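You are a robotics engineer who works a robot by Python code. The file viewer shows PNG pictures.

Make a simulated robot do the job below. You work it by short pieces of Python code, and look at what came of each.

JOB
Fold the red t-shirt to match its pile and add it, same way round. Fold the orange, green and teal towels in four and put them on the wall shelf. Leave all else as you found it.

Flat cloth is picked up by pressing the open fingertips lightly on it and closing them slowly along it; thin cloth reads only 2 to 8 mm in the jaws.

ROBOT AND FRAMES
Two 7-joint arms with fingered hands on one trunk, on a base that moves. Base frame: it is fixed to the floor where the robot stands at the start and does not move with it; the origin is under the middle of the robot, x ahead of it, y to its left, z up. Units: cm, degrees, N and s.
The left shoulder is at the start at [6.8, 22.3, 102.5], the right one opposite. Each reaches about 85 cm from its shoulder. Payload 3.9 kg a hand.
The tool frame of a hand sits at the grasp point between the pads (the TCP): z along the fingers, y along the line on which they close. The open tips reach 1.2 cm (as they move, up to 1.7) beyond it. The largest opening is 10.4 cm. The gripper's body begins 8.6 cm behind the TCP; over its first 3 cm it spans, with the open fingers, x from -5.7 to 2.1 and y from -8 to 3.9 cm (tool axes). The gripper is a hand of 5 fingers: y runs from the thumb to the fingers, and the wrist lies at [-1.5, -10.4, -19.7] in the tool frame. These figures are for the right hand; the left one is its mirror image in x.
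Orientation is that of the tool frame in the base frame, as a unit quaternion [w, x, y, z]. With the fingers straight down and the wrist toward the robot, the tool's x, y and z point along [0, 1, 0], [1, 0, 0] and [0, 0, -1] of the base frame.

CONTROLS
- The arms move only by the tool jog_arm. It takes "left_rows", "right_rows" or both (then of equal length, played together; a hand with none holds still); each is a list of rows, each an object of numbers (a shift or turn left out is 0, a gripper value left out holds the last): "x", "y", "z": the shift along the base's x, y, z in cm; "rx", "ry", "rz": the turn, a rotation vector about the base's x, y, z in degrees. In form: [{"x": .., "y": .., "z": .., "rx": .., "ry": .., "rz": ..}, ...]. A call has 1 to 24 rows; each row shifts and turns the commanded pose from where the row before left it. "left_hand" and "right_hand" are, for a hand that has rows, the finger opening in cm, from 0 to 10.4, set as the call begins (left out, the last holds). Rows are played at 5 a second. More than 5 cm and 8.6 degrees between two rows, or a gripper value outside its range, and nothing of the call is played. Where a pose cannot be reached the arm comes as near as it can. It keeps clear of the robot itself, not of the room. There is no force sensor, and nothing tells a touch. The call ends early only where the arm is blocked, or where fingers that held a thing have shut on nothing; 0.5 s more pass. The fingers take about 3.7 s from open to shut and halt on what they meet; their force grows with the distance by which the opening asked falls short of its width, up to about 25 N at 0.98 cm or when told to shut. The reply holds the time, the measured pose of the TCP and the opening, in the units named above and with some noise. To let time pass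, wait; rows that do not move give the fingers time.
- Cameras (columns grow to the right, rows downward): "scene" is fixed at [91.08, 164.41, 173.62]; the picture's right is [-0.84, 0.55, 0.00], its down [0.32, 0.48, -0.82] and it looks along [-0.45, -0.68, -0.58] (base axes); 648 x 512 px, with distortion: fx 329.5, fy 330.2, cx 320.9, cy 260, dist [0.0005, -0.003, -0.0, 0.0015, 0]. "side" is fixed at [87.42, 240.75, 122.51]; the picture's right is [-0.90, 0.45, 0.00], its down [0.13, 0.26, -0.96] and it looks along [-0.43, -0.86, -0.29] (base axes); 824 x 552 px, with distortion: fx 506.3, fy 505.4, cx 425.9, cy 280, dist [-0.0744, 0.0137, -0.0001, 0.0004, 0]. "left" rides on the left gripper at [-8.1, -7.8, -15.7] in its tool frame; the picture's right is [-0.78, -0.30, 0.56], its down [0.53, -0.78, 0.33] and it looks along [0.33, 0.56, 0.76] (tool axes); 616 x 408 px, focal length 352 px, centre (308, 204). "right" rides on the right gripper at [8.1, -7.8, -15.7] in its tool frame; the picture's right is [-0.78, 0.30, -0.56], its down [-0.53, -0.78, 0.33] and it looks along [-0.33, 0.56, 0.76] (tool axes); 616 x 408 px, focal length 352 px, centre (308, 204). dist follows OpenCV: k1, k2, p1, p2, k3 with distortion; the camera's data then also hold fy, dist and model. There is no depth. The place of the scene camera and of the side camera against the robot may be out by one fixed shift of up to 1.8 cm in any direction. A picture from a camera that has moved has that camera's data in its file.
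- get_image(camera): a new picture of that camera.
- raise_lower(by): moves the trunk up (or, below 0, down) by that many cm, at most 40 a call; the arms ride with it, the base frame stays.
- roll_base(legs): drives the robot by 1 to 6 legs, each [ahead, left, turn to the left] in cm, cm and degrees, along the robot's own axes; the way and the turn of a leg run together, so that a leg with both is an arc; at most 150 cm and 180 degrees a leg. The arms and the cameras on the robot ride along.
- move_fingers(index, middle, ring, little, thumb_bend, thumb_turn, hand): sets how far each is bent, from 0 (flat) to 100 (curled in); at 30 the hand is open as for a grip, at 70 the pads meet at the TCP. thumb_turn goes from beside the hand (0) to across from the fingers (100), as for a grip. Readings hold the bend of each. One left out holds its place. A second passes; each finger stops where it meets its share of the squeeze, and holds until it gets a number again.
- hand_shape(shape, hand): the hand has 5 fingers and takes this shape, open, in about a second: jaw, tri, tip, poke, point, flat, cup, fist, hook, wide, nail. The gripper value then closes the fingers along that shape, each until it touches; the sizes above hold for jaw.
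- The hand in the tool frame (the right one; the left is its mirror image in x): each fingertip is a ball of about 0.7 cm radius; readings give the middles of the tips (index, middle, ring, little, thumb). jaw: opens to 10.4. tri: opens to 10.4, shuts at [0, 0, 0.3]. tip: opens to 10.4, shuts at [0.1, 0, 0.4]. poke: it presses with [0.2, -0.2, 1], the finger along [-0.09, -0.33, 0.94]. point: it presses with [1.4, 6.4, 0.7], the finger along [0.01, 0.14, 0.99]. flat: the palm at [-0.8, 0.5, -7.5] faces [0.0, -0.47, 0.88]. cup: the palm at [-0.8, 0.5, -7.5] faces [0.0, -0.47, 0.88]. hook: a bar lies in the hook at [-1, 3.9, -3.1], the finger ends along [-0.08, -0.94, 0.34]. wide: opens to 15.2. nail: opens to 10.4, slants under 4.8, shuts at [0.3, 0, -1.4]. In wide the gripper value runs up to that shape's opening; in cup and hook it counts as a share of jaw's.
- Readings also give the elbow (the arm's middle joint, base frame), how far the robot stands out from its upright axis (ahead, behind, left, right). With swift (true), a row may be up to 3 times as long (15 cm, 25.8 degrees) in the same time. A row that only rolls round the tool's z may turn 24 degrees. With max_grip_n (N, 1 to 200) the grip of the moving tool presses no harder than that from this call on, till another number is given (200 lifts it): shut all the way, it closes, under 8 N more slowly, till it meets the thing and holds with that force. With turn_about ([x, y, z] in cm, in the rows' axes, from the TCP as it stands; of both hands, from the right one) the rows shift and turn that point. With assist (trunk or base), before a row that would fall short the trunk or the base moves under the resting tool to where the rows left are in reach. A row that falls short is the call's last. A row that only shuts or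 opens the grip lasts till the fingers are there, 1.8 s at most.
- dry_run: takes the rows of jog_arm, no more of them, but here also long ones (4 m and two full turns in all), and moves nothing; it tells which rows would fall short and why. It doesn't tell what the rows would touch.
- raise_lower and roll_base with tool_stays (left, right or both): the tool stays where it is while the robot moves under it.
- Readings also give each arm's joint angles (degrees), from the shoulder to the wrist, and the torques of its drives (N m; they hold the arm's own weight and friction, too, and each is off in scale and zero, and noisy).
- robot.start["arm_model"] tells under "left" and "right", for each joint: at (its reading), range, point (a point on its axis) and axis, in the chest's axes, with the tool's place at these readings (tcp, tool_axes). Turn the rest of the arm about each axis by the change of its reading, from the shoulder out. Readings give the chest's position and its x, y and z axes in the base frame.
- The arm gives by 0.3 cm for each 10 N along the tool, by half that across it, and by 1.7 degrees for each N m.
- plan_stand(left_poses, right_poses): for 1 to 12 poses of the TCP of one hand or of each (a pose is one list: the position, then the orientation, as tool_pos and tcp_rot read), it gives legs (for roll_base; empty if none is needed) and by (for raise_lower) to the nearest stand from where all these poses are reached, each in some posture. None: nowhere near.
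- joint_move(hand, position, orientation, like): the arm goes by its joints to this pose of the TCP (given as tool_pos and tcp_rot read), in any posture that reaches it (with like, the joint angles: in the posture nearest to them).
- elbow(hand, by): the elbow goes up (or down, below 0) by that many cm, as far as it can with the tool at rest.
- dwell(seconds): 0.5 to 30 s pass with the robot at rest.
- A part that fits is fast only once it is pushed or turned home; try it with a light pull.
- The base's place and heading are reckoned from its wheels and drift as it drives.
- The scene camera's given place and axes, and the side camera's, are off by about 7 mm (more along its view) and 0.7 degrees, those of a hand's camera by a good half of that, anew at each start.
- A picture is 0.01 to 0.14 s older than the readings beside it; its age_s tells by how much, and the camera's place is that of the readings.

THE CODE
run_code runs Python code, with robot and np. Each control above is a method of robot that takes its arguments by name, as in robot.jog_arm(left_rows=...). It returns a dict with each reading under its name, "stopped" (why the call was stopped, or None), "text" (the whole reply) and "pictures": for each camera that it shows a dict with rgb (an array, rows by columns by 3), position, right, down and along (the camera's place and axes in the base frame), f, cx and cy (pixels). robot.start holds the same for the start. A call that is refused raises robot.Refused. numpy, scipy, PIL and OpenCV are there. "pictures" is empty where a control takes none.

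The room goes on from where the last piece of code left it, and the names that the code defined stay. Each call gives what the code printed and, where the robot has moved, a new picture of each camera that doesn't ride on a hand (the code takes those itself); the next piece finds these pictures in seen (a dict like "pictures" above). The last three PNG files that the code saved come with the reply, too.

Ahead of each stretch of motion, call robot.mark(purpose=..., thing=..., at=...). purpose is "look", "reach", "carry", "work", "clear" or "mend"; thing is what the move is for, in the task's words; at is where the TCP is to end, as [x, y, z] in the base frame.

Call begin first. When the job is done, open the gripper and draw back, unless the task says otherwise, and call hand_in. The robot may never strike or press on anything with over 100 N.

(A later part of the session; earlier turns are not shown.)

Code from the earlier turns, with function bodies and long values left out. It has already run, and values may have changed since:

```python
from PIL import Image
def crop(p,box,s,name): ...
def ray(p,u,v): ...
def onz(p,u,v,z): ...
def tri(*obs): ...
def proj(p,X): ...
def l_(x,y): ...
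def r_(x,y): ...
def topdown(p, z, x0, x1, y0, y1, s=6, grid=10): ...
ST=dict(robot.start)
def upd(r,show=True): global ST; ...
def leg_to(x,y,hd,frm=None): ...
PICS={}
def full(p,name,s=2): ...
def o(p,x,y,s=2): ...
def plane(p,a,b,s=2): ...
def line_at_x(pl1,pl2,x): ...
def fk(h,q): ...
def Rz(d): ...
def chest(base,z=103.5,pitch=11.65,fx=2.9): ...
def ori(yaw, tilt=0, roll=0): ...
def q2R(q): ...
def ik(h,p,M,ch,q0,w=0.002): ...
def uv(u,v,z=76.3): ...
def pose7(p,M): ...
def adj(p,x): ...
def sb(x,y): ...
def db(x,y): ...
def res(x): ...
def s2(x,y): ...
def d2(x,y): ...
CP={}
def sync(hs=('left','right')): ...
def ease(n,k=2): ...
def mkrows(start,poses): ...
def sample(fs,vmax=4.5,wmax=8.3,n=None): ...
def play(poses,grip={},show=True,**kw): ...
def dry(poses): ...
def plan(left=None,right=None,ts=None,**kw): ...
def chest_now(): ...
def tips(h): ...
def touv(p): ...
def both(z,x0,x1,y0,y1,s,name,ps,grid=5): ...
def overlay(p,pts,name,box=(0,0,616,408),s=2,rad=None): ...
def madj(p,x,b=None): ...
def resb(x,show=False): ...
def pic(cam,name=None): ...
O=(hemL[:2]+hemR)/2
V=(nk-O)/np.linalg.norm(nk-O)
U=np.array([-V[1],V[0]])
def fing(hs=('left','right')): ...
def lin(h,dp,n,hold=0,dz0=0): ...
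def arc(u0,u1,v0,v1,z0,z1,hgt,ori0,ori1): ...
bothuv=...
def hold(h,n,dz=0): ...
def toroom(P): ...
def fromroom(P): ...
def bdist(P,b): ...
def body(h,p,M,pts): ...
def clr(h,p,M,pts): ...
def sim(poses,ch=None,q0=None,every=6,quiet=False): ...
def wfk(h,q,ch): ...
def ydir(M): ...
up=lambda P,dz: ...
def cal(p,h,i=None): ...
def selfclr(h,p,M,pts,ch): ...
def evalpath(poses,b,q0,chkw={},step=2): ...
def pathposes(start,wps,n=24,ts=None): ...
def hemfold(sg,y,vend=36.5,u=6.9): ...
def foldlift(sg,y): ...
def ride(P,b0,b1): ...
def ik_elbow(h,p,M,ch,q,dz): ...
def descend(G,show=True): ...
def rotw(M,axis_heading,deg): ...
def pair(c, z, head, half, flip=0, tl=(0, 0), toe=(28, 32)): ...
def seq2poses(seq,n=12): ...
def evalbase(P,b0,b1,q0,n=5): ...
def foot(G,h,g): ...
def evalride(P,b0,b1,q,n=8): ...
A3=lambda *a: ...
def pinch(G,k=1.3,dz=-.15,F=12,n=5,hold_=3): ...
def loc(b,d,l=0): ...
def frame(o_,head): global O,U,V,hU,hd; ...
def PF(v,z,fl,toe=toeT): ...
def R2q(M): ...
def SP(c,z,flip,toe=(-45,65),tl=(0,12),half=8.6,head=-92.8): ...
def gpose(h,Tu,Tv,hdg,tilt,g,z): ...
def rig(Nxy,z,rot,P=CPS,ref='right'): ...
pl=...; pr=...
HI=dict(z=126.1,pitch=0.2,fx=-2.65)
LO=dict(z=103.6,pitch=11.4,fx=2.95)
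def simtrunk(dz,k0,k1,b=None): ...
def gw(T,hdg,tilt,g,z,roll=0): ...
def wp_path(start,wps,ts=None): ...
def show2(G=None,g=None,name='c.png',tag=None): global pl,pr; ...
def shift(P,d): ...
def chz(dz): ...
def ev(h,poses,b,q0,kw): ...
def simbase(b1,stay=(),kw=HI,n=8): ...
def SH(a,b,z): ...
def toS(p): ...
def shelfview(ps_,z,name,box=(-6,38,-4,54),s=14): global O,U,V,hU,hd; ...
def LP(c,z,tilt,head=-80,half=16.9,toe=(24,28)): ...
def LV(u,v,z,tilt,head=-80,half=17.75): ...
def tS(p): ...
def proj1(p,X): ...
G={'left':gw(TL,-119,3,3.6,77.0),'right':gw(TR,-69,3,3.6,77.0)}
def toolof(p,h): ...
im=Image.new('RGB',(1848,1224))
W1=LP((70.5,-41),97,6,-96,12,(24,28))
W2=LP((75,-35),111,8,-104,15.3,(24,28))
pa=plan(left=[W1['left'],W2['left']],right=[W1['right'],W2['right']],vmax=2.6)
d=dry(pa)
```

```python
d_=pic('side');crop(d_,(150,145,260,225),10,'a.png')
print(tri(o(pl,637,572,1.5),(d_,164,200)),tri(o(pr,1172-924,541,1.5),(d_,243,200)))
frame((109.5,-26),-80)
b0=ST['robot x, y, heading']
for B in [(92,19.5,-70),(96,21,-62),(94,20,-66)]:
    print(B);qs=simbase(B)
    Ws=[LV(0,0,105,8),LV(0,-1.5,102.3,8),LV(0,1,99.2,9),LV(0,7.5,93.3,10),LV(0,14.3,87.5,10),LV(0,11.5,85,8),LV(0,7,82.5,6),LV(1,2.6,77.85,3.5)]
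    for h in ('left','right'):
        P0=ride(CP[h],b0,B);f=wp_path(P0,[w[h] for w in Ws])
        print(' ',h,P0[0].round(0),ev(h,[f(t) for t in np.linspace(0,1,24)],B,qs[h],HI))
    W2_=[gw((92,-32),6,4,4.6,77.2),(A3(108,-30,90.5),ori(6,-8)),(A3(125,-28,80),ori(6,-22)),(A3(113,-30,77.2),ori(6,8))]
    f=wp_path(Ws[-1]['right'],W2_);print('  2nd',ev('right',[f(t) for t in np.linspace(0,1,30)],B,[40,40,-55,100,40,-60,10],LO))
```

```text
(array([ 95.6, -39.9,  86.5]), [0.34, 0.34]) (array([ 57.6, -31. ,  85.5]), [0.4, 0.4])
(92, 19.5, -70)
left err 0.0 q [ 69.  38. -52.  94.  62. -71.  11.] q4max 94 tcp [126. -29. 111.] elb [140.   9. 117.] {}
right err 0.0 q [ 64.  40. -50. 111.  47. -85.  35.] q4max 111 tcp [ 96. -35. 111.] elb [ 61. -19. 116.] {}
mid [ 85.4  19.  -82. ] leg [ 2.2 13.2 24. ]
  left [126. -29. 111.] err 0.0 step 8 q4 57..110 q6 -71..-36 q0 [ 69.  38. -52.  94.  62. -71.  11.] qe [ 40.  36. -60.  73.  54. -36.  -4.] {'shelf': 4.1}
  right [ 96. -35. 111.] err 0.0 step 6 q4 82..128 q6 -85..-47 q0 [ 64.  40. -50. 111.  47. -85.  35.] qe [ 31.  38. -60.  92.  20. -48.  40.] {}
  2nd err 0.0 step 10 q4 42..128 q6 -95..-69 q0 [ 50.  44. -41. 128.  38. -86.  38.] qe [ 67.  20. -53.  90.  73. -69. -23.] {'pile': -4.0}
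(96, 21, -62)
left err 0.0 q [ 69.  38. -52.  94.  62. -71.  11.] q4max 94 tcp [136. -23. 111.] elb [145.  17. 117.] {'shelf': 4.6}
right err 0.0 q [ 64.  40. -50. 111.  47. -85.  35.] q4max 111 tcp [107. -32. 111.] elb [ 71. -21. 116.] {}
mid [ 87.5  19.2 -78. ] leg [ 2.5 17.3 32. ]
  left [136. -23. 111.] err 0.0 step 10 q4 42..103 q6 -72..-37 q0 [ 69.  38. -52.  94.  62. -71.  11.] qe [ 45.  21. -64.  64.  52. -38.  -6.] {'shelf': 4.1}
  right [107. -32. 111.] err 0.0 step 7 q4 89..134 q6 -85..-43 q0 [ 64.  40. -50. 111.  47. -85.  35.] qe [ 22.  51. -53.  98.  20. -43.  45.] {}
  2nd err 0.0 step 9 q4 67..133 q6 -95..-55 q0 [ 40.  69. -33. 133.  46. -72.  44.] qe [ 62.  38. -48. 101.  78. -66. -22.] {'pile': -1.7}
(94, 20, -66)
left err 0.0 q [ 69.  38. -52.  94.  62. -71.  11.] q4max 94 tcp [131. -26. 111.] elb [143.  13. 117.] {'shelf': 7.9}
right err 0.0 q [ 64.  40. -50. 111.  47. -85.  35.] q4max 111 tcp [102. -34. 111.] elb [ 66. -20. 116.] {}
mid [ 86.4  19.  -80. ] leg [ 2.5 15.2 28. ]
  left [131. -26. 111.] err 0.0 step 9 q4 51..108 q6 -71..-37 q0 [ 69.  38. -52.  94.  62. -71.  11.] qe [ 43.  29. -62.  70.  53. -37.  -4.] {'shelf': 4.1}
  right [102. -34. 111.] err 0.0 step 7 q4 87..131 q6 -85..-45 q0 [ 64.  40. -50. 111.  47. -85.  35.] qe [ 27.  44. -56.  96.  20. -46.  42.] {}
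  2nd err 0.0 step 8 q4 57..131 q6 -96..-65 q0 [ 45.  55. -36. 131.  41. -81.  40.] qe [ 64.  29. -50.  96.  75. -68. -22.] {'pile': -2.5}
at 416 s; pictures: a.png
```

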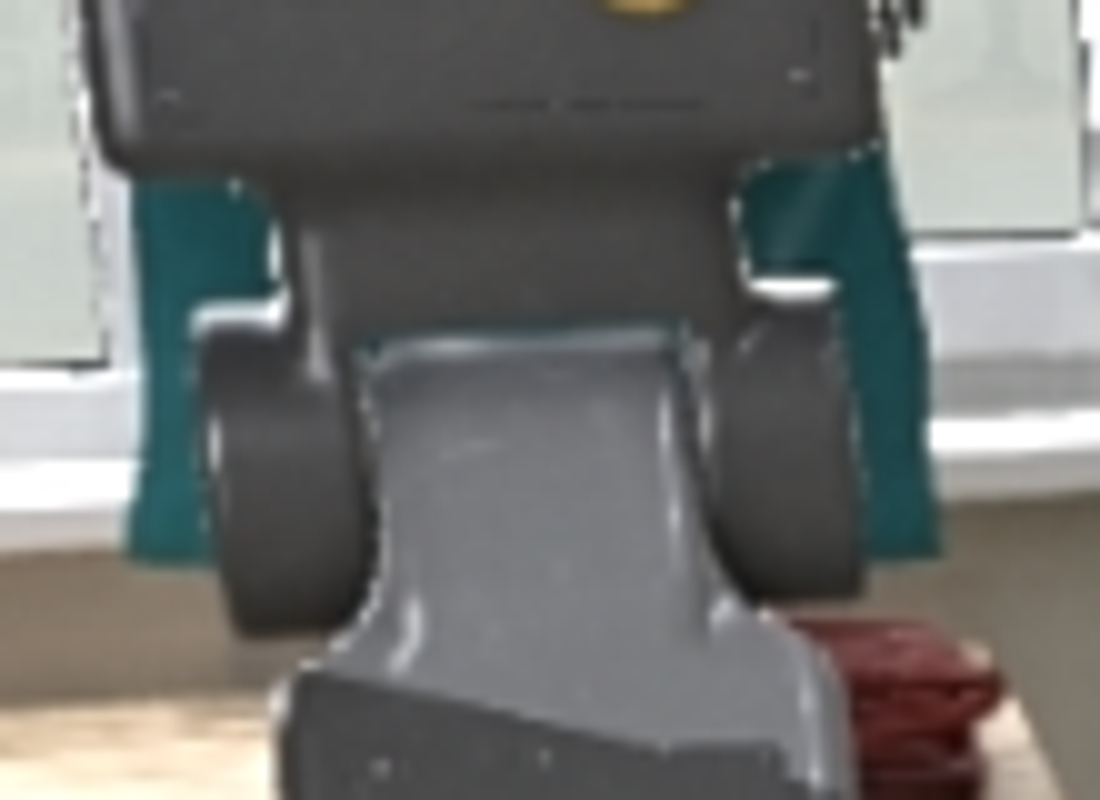

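```python
B1=(92,19.5,-70)
robot.mark(purpose='carry',thing='teal towel',at=[126.8,-23,105])
r=robot.roll_base(legs=[leg_to(*B1)]);upd(r);sync()
W=LV(0,-.5,104.5,8,half=17.1)
pa=plan(left=[W['left']],right=[W['right']],n=6);sim(pa,quiet=True)
d=dry(pa);print(d['text'][:40])
if 'every row' in d['text']:
    play(pa);show2(tag='t5')
    im=Image.new('RGB',(1848,1224));im.paste(Image.open('c.png'),(0,0))
    for i,k in enumerate(('g6l','g6r')): im.paste(Image.fromarray(PICS[k]['rgb']).resize((924,612)),(924*i,612))
    im.save('c.png')
```

```text
t 417.7 stopped None base [91.67, 19.5, -70.2] trunk [-37.5, 1.7]
  left [125.58, -29.67, 110.91] [0.067, 0.99, -0.125, 0.018] gap 0.0 elbow [139.5, 8.8, 117.5] q [68.6, 38.6, -51.9, 93.3, 62.2, -70.9, 9.9]
  right [95.48, -34.76, 111.01] [0.068, 0.943, 0.325, -0.012] gap 0.0 elbow [60.9, -18.4, 115.9] q [64.7, 38.7, -50.2, 109.9, 47.0, -84.9, 35.1]
left maxerr 0.0 clear {}
right maxerr 0.0 clear {}
6 rows: every row is in reach
left fingertips at the last pose, as now bent (base frame): [[125.6, -22.5, 104.2], [127.1, -22.9, 104.2], [128.8, -23.2, 104.7], [130.1, -23.6, 106.0], [126.6, -21.1, 104.0]]
right fingertips at the last pose, as now bent (base frame): [[93.2, -28.4, 104.0], [91.8, -29.5, 104.2], [90.2, -30.2, 104.5], [89.1, -31.1, 105.9], [91.9, -27.9, 104.1]]
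every row is in reach
left fingertips at
t 420.5 stopped None base [91.67, 19.5, -70.2] trunk [-37.5, 1.7]
  left [126.04, -22.55, 104.49] [0.067, 0.99, -0.121, 0.02] gap 0.0 elbow [142.1, 16.3, 114.6] q [55.7, 50.3, -50.9, 109.1, 58.4, -64.6, 15.4]
  right [92.52, -28.51, 104.52] [0.068, 0.943, 0.325, -0.012] gap 0.0 elbow [56.2, -14.9, 112.6] q [52.5, 46.2, -51.6, 125.0, 39.7, -82.4, 43.0]
at 421 s; pictures: scene, side, c.png
```

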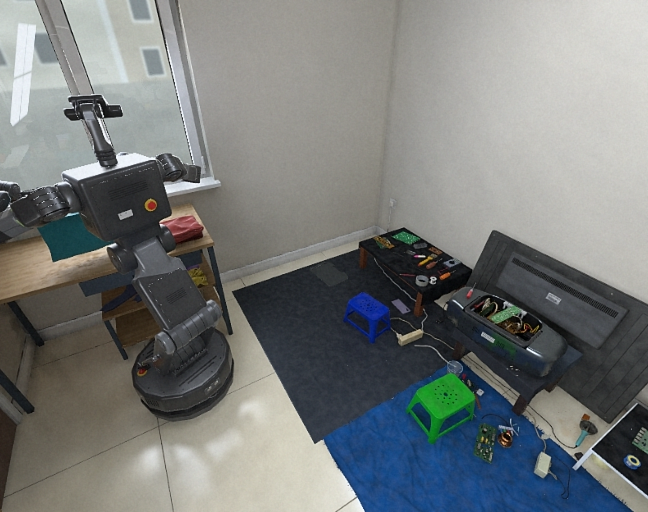

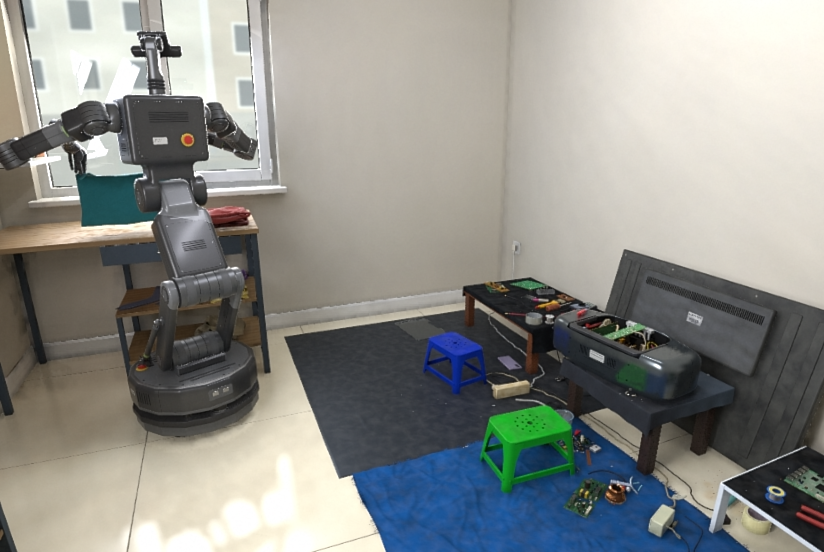

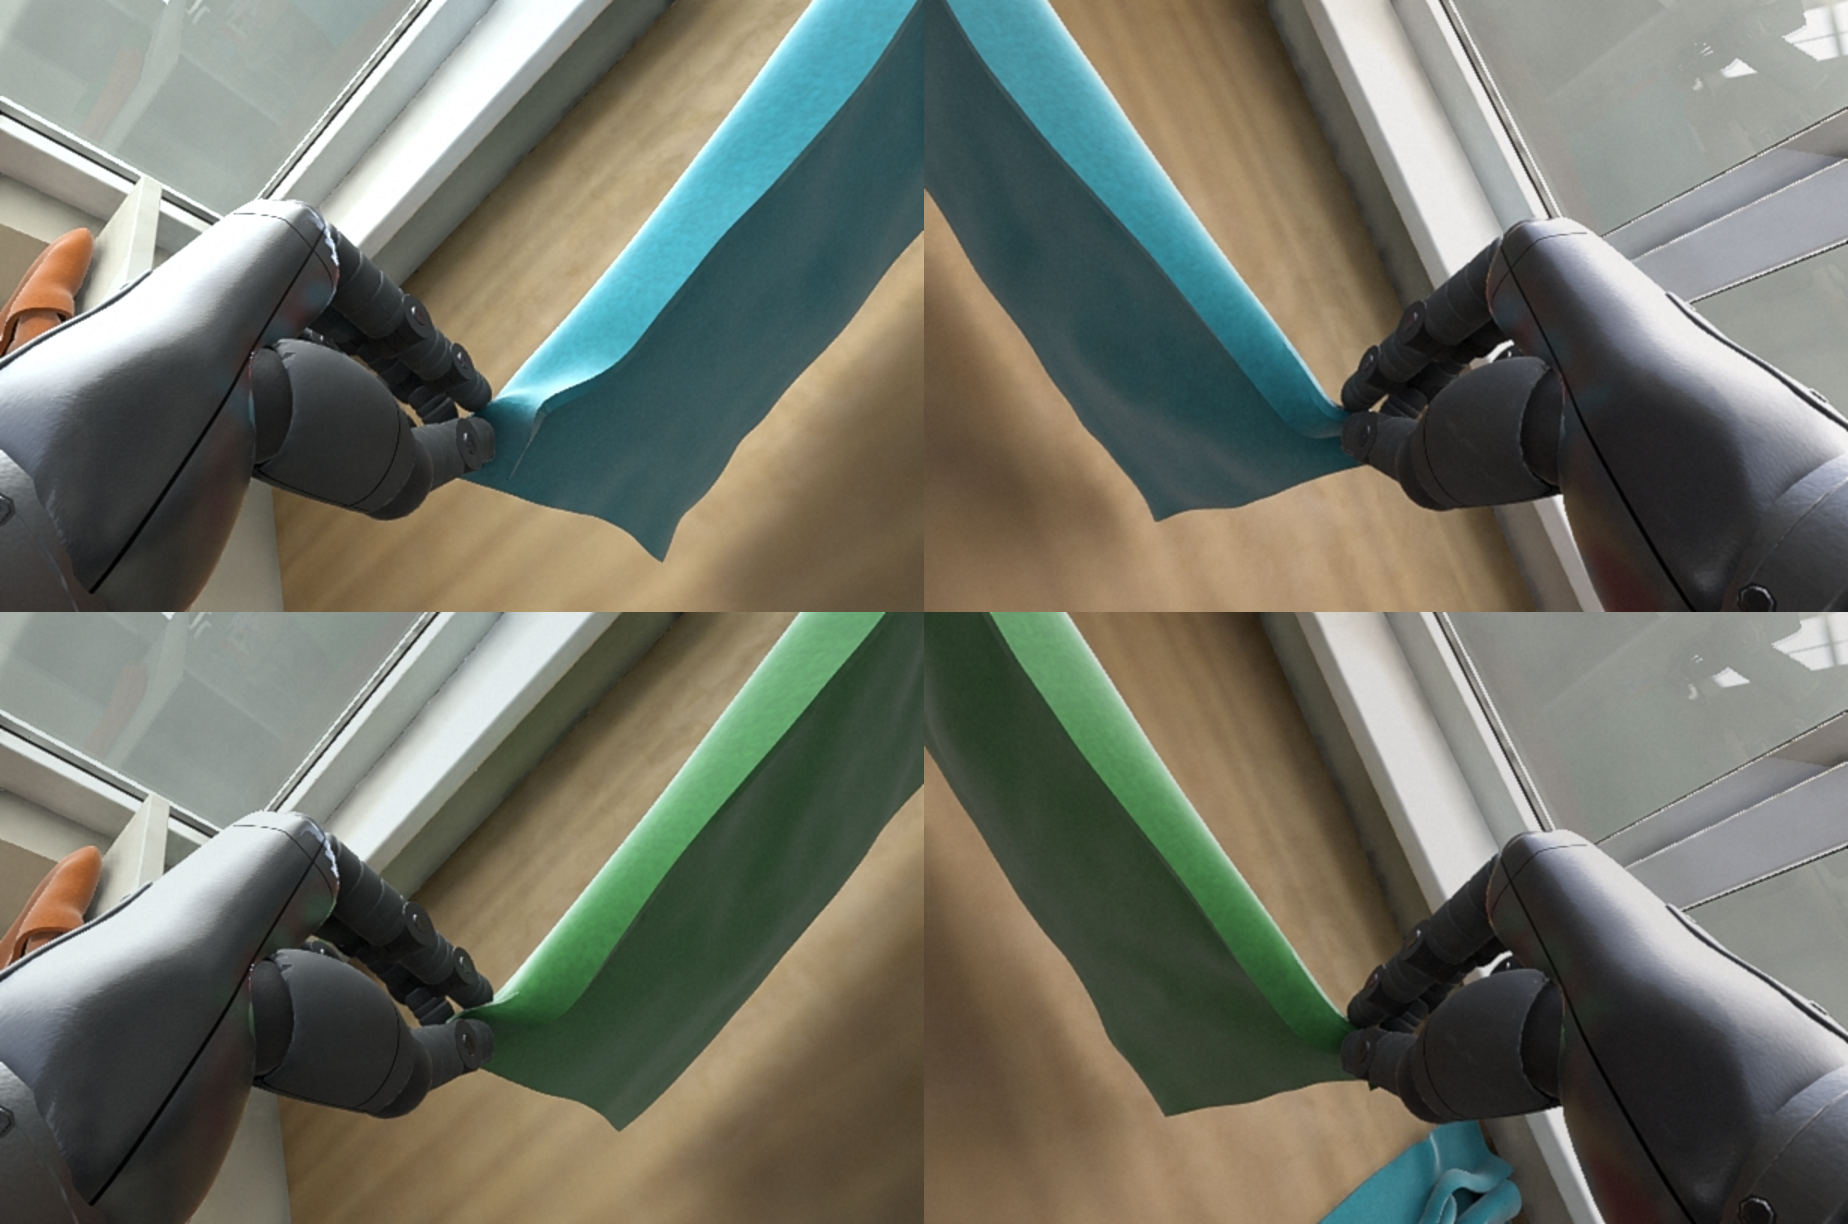

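```python
hf=17.15
Ws=[LV(0,-1.5,102.0,8,half=hf),LV(0,1,98.9,9,half=hf),LV(0,7.5,93.0,10,half=hf),LV(0,14.3,87.2,10,half=hf),LV(0,11.5,84.8,8,half=hf),LV(0,7,82.4,6,half=hf)]
pa=plan(left=[up(w['left'],-.3) for w in Ws],right=[w['right'] for w in Ws],vmax=2.4);print(len(pa['left']));sim(pa,quiet=True)
d=dry(pa);print(d['text'][:40])
robot.mark(purpose='work',thing='teal towel',at=[float(v) for v in Ws[-1]['left'][0]])
if 'every row' in d['text']:
    play(pa);show2(tag='t6');bothuv([pl,pr],76.6,'a.png')
```

```text
19
left maxerr 0.0 clear {'shelf': (4.7, 12)}
right maxerr 0.0 clear {}
19 rows: every row is in reach
left fingertips at the last pose, as now bent (base frame): [[126.9, -29.8, 81.8], [128.5, -30.2, 81.7], [130.1, -30.6, 82.2], [131.4, -31.0, 83.5], [127.9, -28.4, 81.6]]
right fingertips at the last pose, as now bent (base frame): [[94.5, -35.8, 81.9], [93.1, -36.9, 82.0], [91.5, -37.6, 82.4], [90.4, -38.5, 83.8], [93.2, -35.3, 82.0]]
every row is in reach
left fingertips at
t 426.7 stopped None base [91.67, 19.5, -70.2] trunk [-37.5, 1.7]
  left [127.42, -29.91, 82.08] [0.05, 0.991, -0.122, 0.016] gap 0.0 elbow [135.1, 11.4, 106.9] q [45.8, 32.2, -59.3, 70.0, 54.8, -38.1, -4.0]
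  right [93.75, -35.86, 82.35] [0.049, 0.944, 0.325, -0.006] gap 0.0 elbow [59.6, -11.7, 105.5] q [38.6, 36.9, -59.9, 89.6, 26.0, -48.5, 35.0]
at 427 s; pictures: scene, side, c.png, a.png
```

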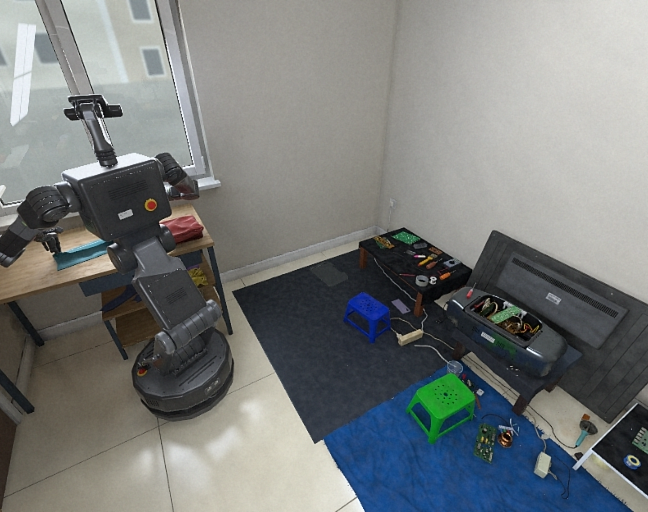

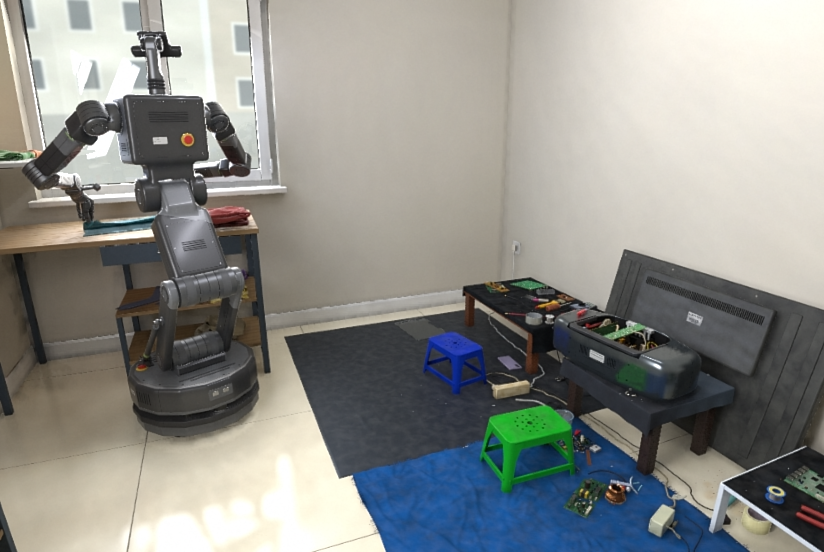

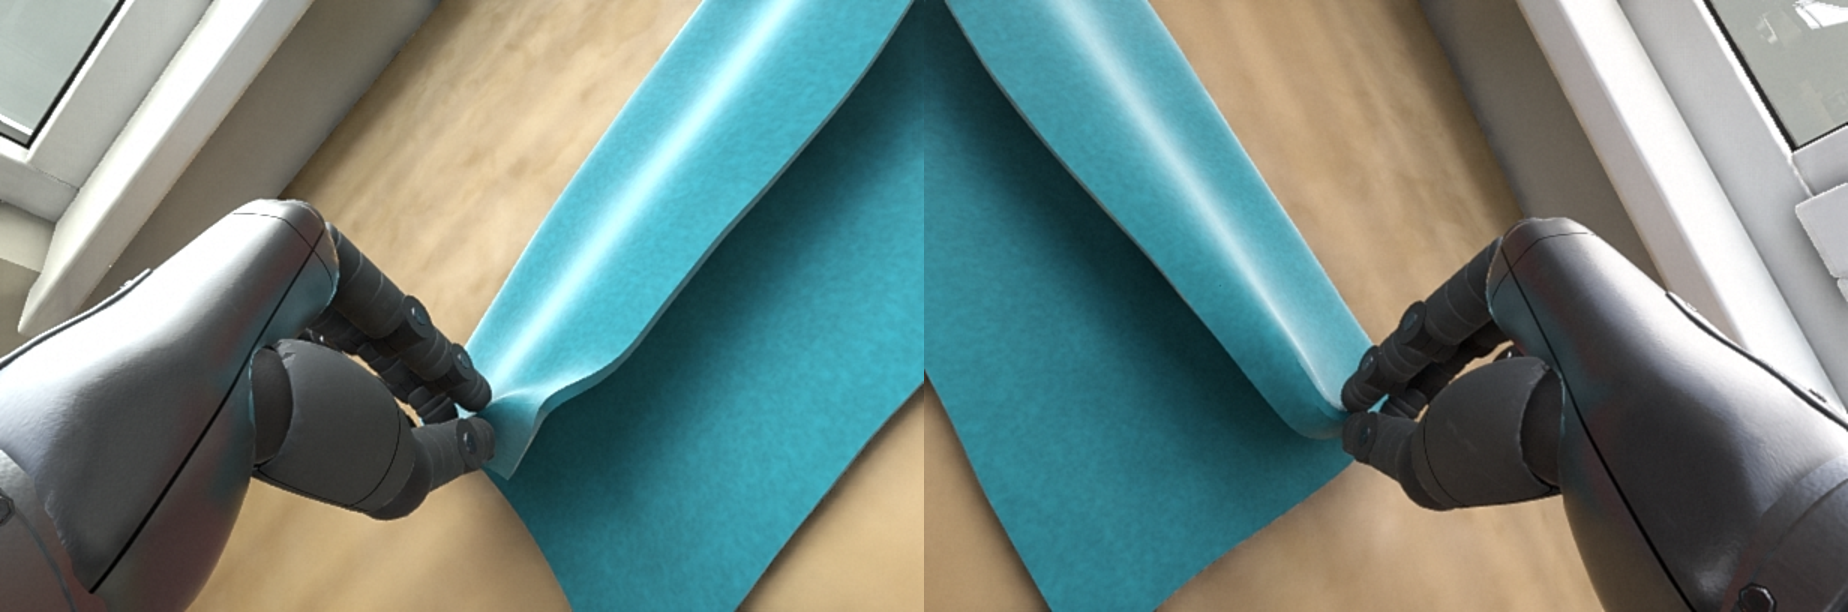

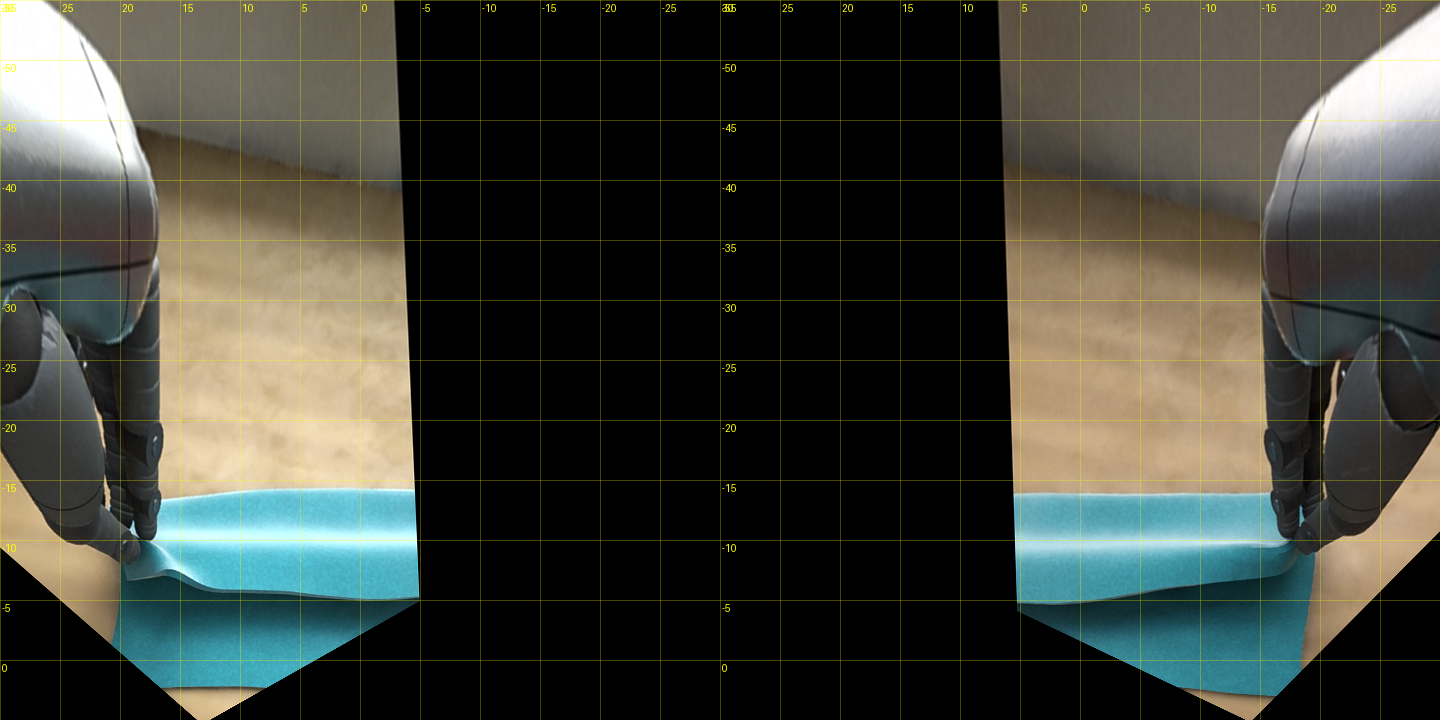

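```python
bx=(-26,26,-8,18)
ims=[]
for ks in (('g7l','g7r'),('g8l','g8r'),('g9l','g9r'),('t6l','t6r')):
    bothuv([PICS[k] for k in ks],76.7,'a.png',box=bx,s=16);ims.append(Image.open('a.png').copy())
im=Image.new('RGB',(ims[0].width,ims[0].height*4))
for i,a in enumerate(ims): im.paste(a,(0,i*a.height))
im.save('a.png')
```

```text
at 427 s; pictures: a.png
```

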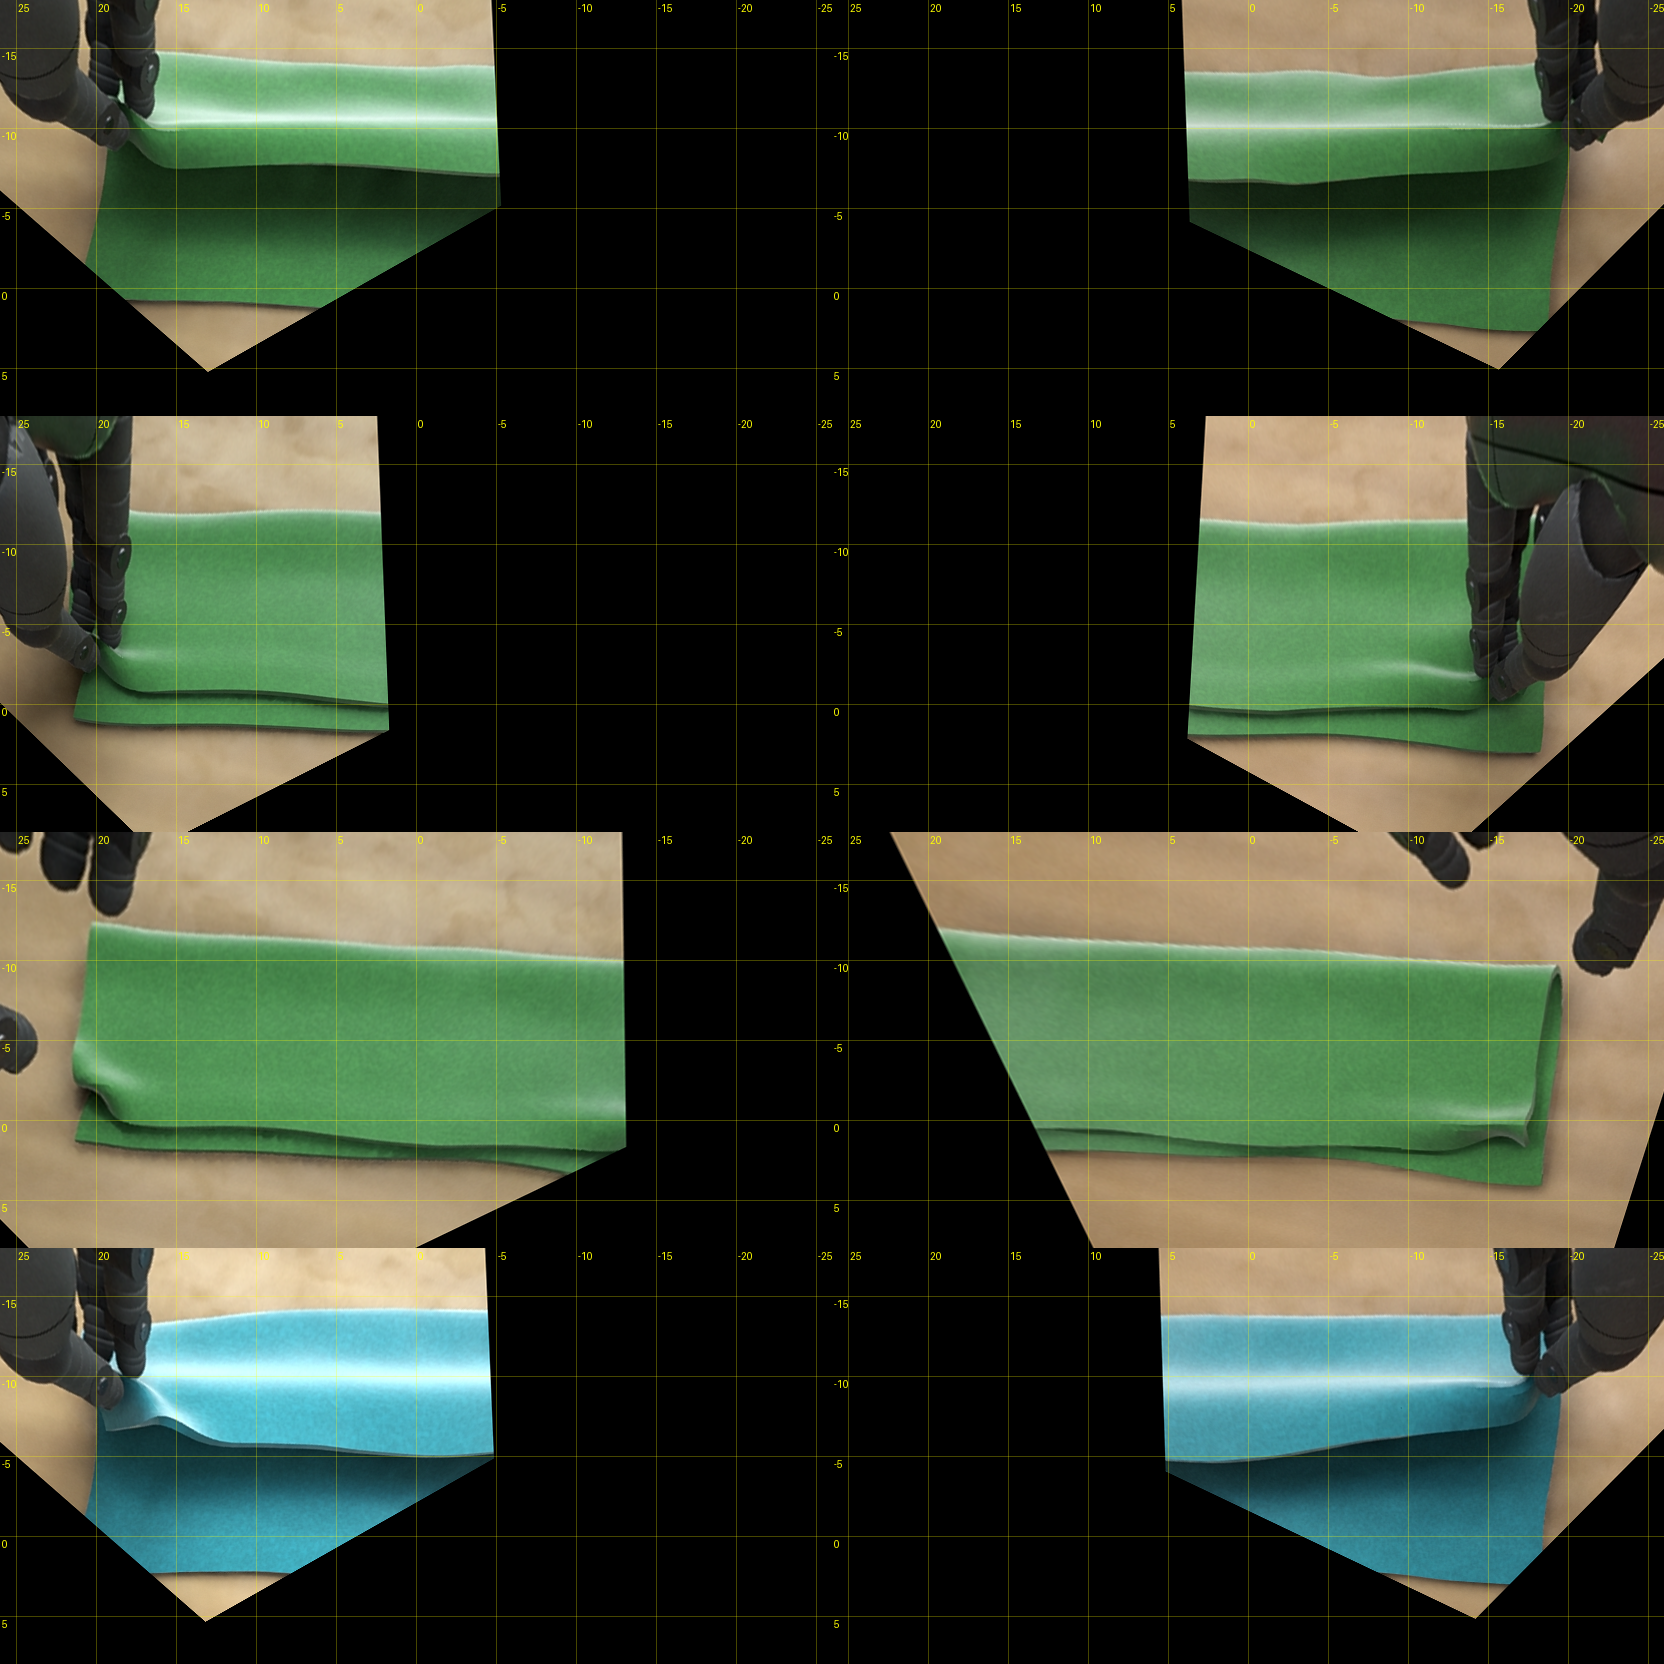

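```python
def LG(ul,vl,ur,vr,z,tilt):
    a,b=uv(ul,vl)[:2],uv(ur,vr)[:2];d=a-b
    return LP((a+b)/2,z,tilt,np.degrees(np.arctan2(d[1],d[0]))-90,np.linalg.norm(d)/2)
Wa=LG(18.3,3.7,-16,3.0,80.2,5);Wb=LG(18.9,1.5,-15.4,.3,77.95,3.5)
pa=plan(left=[Wa['left'],Wb['left']],right=[Wa['right'],Wb['right']],n=6);sim(pa,quiet=True)
robot.mark(purpose='work',thing='teal towel',at=[float(v) for v in Wb['left'][0]])
play(pa);show2(tag='t7');bothuv([pl,pr],76.8,'a.png',box=bx,s=16)
```

```text
left maxerr 0.0 clear {'shelf': (7.3, 1), 'table': (4.6, 5)}
right maxerr 0.0 clear {'table': (4.6, 5), 'pile': (6.9, 5)}
t 428.5 stopped None base [91.67, 19.49, -70.2] trunk [-37.5, 1.7]
  left [128.14, -24.21, 78.06] [0.033, 0.99, -0.14, 0.009] gap 0.0 elbow [136.5, 15.5, 105.9] q [39.4, 37.7, -60.0, 74.8, 57.3, -35.0, -6.9]
  right [94.4, -28.94, 78.24] [0.031, 0.95, 0.309, -0.002] gap 0.0 elbow [59.3, -8.3, 102.4] q [29.3, 35.2, -59.6, 95.5, 15.0, -51.8, 43.9]
at 429 s; pictures: scene, side, c.png, a.png
```

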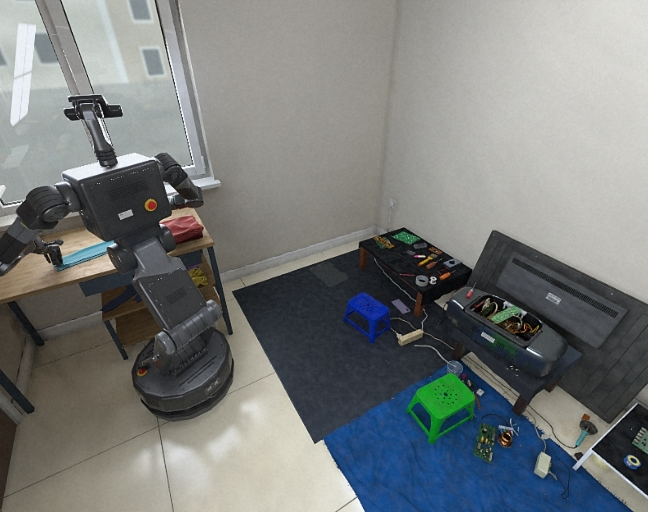

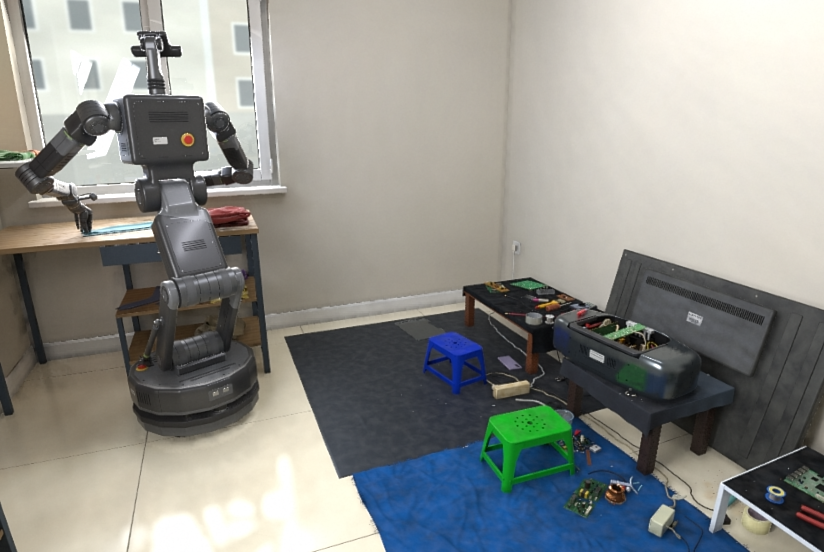

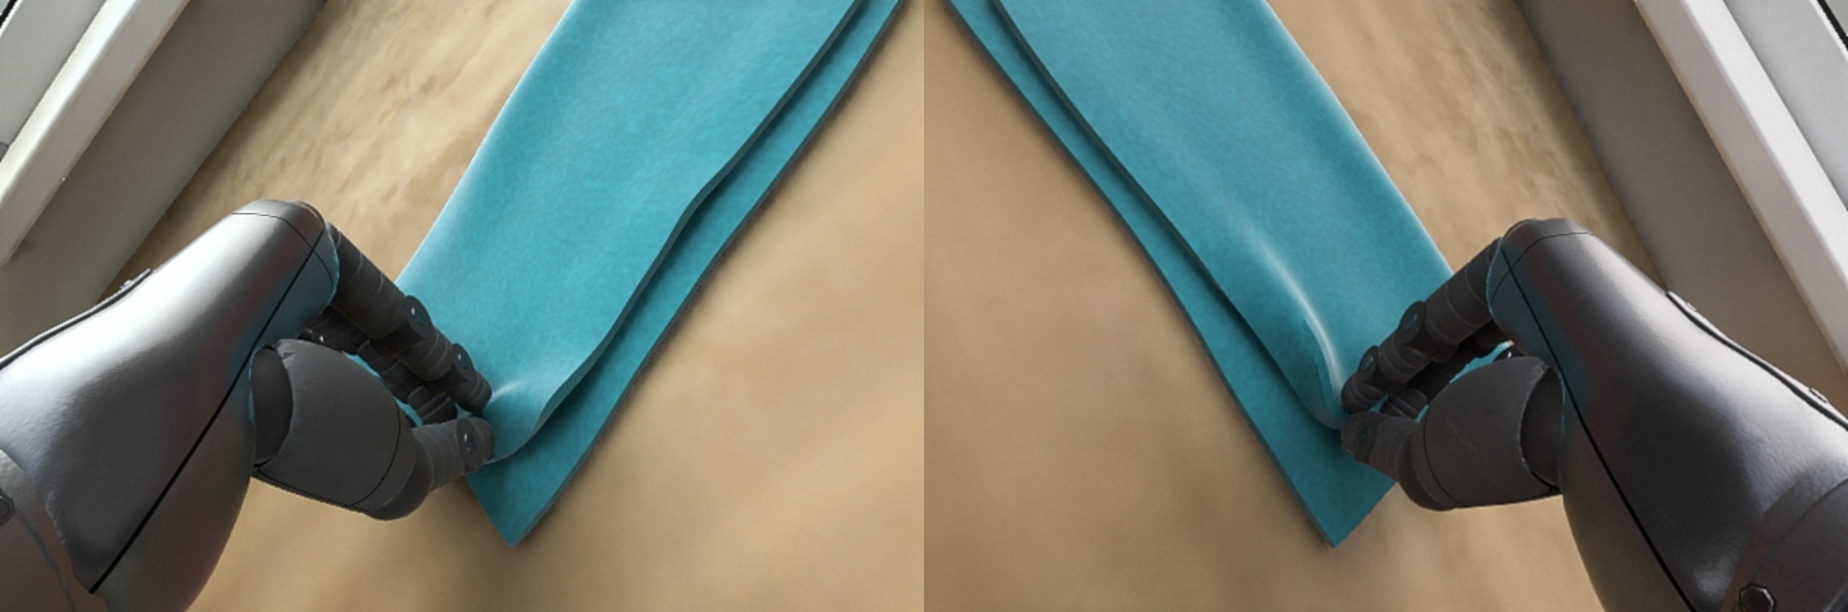

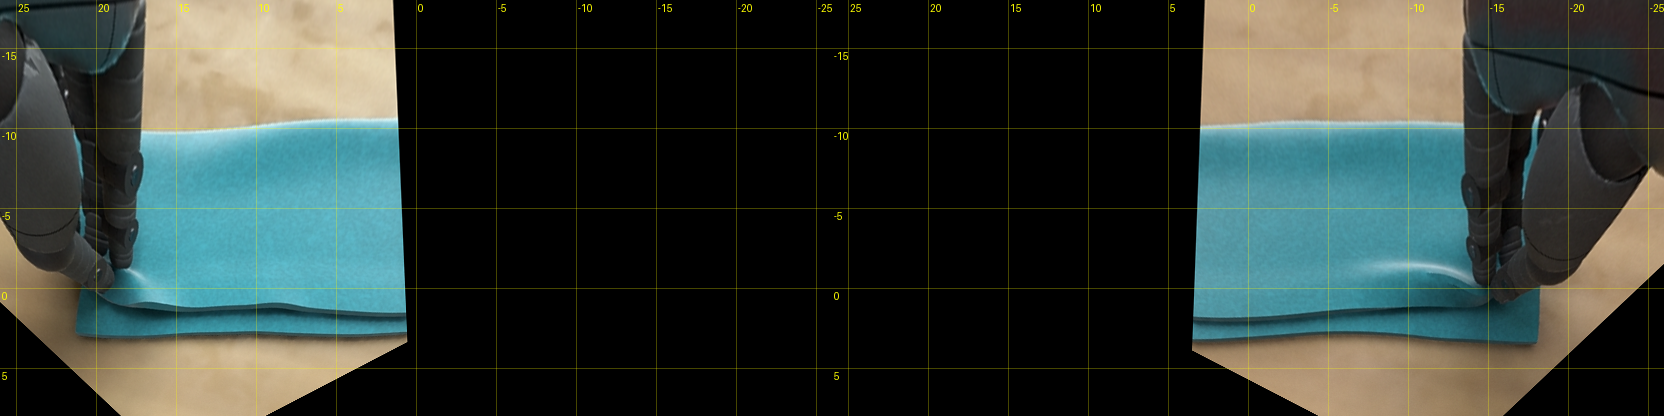

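```python
def UVZ(u,v,z): p=uv(u,v).copy();return A3(p[0],p[1],z)
bb=8.6
G2=gw(uv(-18,3.5)[:2],10,4,4.6,77.2)
seqF=[up(G2,6),G2,(UVZ(-11,3.5,85),ori(10,1)),(UVZ(-2,3.5,90.5),ori(10,-8)),(UVZ(9,3.5,86),ori(10,-16)),(UVZ(15.5,3.5,80),ori(10,-22)),(UVZ(23,3.5,79),ori(10,-5)),(UVZ(14,3.5,86),ori(10,4)),(UVZ(3,3.5,77.2),ori(10,8))]
seqC=[(UVZ(8,3.7,85),ori(10,10)),(UVZ(13,3,110),ori(2,28)),(SH(-13,bb+2,130),ori(-2,34)),(SH(5,bb,134),ori(-4,38)),(SH(27,bb,132.6),ori(-4,40)),(SH(24.5,bb,130.2),ori(-4,36)),(SH(21,bb,126.5),ori(-4,30)),(SH(15.5,bb,120.3),ori(-4,20)),(SH(10.3,bb,114.3),ori(-4,11)),(SH(8,bb,111.75),ori(-4,8)),(SH(0,bb,124),ori(-4,8))]
P0=(UVZ(-18,2,88),ori(-25,3))
def evq(h,poses,b,q0,kw):
    ch=chest(b,**kw);q=np.array(q0,float)
    for p,M in poses: q,e,pts=ik(h,p,M,ch,q,0.01)
    return q
for B in [(114,13,-37),(116,17,-37),(118,19,-42),(120,20,-45),(114,18,-30),(118,16,-50),(122,18,-52)]:
    print(B)
    f=wp_path(P0,seqF);ps=[f(t) for t in np.linspace(0,1,40)];q0=[30,45,-55,110,30,-55,30]
    q0=evq('right',[P0]*5,B,q0,HI)
    print('  fold ',ev('right',ps,B,q0,HI));q1=evq('right',ps,B,q0,HI)
    f=wp_path(seqF[-1],seqC);ps=[f(t) for t in np.linspace(0,1,50)]
    print('  carry',ev('right',ps,B,q1,HI))
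print([j['range'] for j in robot.start['arm_model']['right']['joints']] if 'joints' in robot.start['arm_model']['right'] else robot.start['arm_model']['right'])
```

```text
(114, 13, -37)
  fold  err 9.2 step 20 q4 98..130 q6 -57..-10 q0 [-19. 114. -84. 119. -93. -53. 170.] qe [ -64.   94.   -2.  113. -119.  -13.  170.] {}
  carry err 8.6 step 47 q4 92..142 q6 -53..19 q0 [ -64.   94.   -2.  113. -119.  -13.  170.] qe [-48. 132.  71. 115.  93. -53.  39.] {'shelf': 4.6, 'wall2': 3.4}
(116, 17, -37)
  fold  err 8.0 step 28 q4 94..125 q6 -72..-6 q0 [-27. 114. -78. 115. -90. -56. 170.] qe [ -64.  101.   -7.  108. -114.  -22.  170.] {}
  carry err 6.0 step 68 q4 87..140 q6 -53..21 q0 [ -64.  101.   -7.  108. -114.  -21.  170.] qe [-48. 126.  70. 114.  96. -53.  30.] {'shelf': 4.6, 'wall2': 3.4}
(118, 19, -42)
  fold  err 8.6 step 35 q4 77..117 q6 -30..44 q0 [  32.  114. -104.  105.   42.   28.   29.] qe [ -64.  108.   -8.  107. -112.  -24.  170.] {}
  carry err 7.7 step 64 q4 88..137 q6 -52..24 q0 [ -64.  108.   -8.  107. -112.  -24.  170.] qe [-49. 128.  69. 110. 101. -50.  22.] {'shelf': 4.6, 'wall2': 3.4}
(120, 20, -45)
  fold  err 8.8 step 23 q4 72..113 q6 -31..48 q0 [ 26. 111. -97. 100.  37.  31.  34.] qe [ -64.  112.   -9.  107. -112.  -26.  170.] {}
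  carry err 8.9 step 71 q4 83..135 q6 -58..26 q0 [ -64.  112.   -9.  107. -112.  -26.  170.] qe [-23. 145.  30. 109. -36.  26. 170.] {'shelf': 4.6, 'wall2': 3.4}
(114, 18, -30)
  fold  err 6.8 step 34 q4 92..125 q6 -74..-7 q0 [-13. 111. -95. 115. -90. -58. 170.] qe [ -64.   97.  -10.  105. -112.  -25.  170.] {}
  carry err 3.6 step 75 q4 79..141 q6 -58..21 q0 [ -64.   97.  -10.  105. -113.  -25.  170.] qe [-48. 119.  70. 115.  93. -58.  31.] {'shelf': 4.6, 'wall2': 3.4}
(118, 16, -50)
  fold  err 11.5 step 50 q4 82..118 q6 -24..40 q0 [ 26. 111. -91. 109.  35.  21.  33.] qe [ -64.  117.   -4.  112. -110.  -21.  170.] {}
  carry err 14.1 step 53 q4 97..134 q6 -48..18 q0 [ -64.  117.   -4.  112. -110.  -21.  170.] qe [-54. 139.  75. 108. 101. -48.  24.] {'shelf': 4.6, 'wall2': 3.4}
(122, 18, -52)
  fold  err 0.0 step 15 q4 72..113 q6 29..71 q0 [ 19. 109. -85. 100.  29.  29.  41.] qe [-10.  63. -20.  90. -67.  44.  95.] {}
  carry err 12.3 step 13 q4 90..129 q6 1..44 q0 [-10.  63. -20.  90. -67.  44.  94.] qe [-29. 145.  39. 109. -38.  28. 170.] {'shelf': 4.6, 'wall2': 3.4}
{'at': [52.56, 131.3, -23.69, 136.71, 111.29, -50.08, 28.61], 'range': [[-66.0, 170.0], [-23.0, 147.0], [-147.0, 147.0], [2.0, 144.0], [-164.0, 164.0], [-115.0, 115.0], [-172.0, 172.0]], 'point': [[4.0, -15.27, -0.17], [4.0, -22.23, -0.16], [-1.15, -29.61, 3.78], [-11.58, -47.35, 14.08], [-2.17, -45.24, 16.21], [16.9, -37.73, 17.87], [21.03, -37.74, 14.23]], 'axis': [[-0.0002, -1.0, 0.0008], [-0.6077, -0.0005, -0.7942], [-0.5243, -0.7508, 0.4017], [-0.3021, 0.605, 0.7367], [0.9275, 0.3649, 0.0807], [0.3147, -0.8791, 0.3581], [0.7498, -0.0011, -0.6616]], 'slides': [False, False, False, False, False, False, False], 'tcp': [31.1, -36.25, 0.64], 'tool_axes': [[0.0024, 1.0, 0.0011], [0.9797, -0.0026, 0.2007],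 [0.2007, 0.0006, -0.9797]]}
at 429 s; pictures: none, as the robot has not moved
```

```python
for B in [(91.7,19.5,-70.2),(98,17,-62),(100,17,-55),(102,18,-60),(104,18,-58),(101,15,-66)]:
    print(B)
    f=wp_path(CP['right'],[P0]+seqF);ps=[f(t) for t in np.linspace(0,1,40)]
    q0=ST['right_joint angles'];b0=ST['robot x, y, heading']
    for t in np.linspace(0,1,8): q0=evq('right',[P0],[b0[i]+(B[i]-b0[i])*t for i in range(3)],q0,HI)
    f=wp_path(P0,seqF);ps=[f(t) for t in np.linspace(0,1,40)]
    print('  fold ',ev('right',ps,B,q0,HI));q1=evq('right',ps,B,q0,HI)
    f=wp_path(seqF[-1],seqC[:2]+[(A3(125.5,-29,132),ori(-10,30))]);ps=[f(t) for t in np.linspace(0,1,24)]
    print('  lift ',ev('right',ps,B,q1,HI))
```

```text
(91.7, 19.5, -70.2)
  fold  err 7.4 step 17 q4 13..100 q6 -69..-39 q0 [ 41.  47. -56. 100.  60. -49.  -3.] qe [ 57.   7. -83.  40. 113. -42. -74.] {}
  lift  err 0.0 step 5 q4 40..78 q6 -42..-28 q0 [ 57.   7. -83.  40. 113. -42. -74.] qe [108.  10. -84.  67. 104. -37.  -2.] {}
(98, 17, -62)
  fold  err 0.0 step 15 q4 22..113 q6 -70..-35 q0 [ 27.  71. -53. 113.  62. -35.   3.] qe [ 37.  29. -57.  72.  84. -46. -56.] {}
  lift  err 0.0 step 4 q4 72..103 q6 -69..-46 q0 [ 37.  29. -57.  72.  84. -46. -56.] qe [ 82.  20. -43.  93.  68. -69.  11.] {}
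(100, 17, -55)
  fold  err 0.0 step 15 q4 50..118 q6 -70..-21 q0 [ 18.  86. -54. 118.  57. -21.  15.] qe [ 31.  40. -54.  81.  86. -41. -53.] {}
  lift  err 0.0 step 4 q4 81..112 q6 -71..-41 q0 [ 31.  40. -54.  81.  86. -41. -53.] qe [ 80.  32. -40. 102.  70. -71.  16.] {}
(102, 18, -60)
  fold  err 0.0 step 12 q4 46..113 q6 -70..-26 q0 [ 24.  81. -54. 113.  72. -26.  -4.] qe [ 34.  36. -54.  76.  88. -46. -59.] {}
  lift  err 0.0 step 4 q4 76..108 q6 -69..-46 q0 [ 34.  36. -54.  76.  88. -46. -59.] qe [ 81.  30. -41.  99.  73. -69.  11.] {}
(104, 18, -58)
  fold  err 0.0 step 14 q4 56..113 q6 -69..-19 q0 [ 21.  87. -56. 113.  77. -19.  -7.] qe [ 31.  42. -53.  80.  90. -44. -60.] {}
  lift  err 0.0 step 5 q4 80..113 q6 -69..-44 q0 [ 31.  42. -53.  80.  90. -44. -60.] qe [ 80.  36. -41. 103.  76. -69.  12.] {}
(101, 15, -66)
  fold  err 0.0 step 11 q4 40..115 q6 -71..-35 q0 [ 27.  72. -54. 115.  64. -35.  -1.] qe [ 36.  30. -59.  76.  83. -46. -56.] {}
  lift  err 0.0 step 4 q4 76..108 q6 -69..-46 q0 [ 36.  30. -59.  76.  83. -46. -56.] qe [ 82.  20. -43.  98.  70. -69.  13.] {}
at 429 s; pictures: none, as the robot has not moved
```

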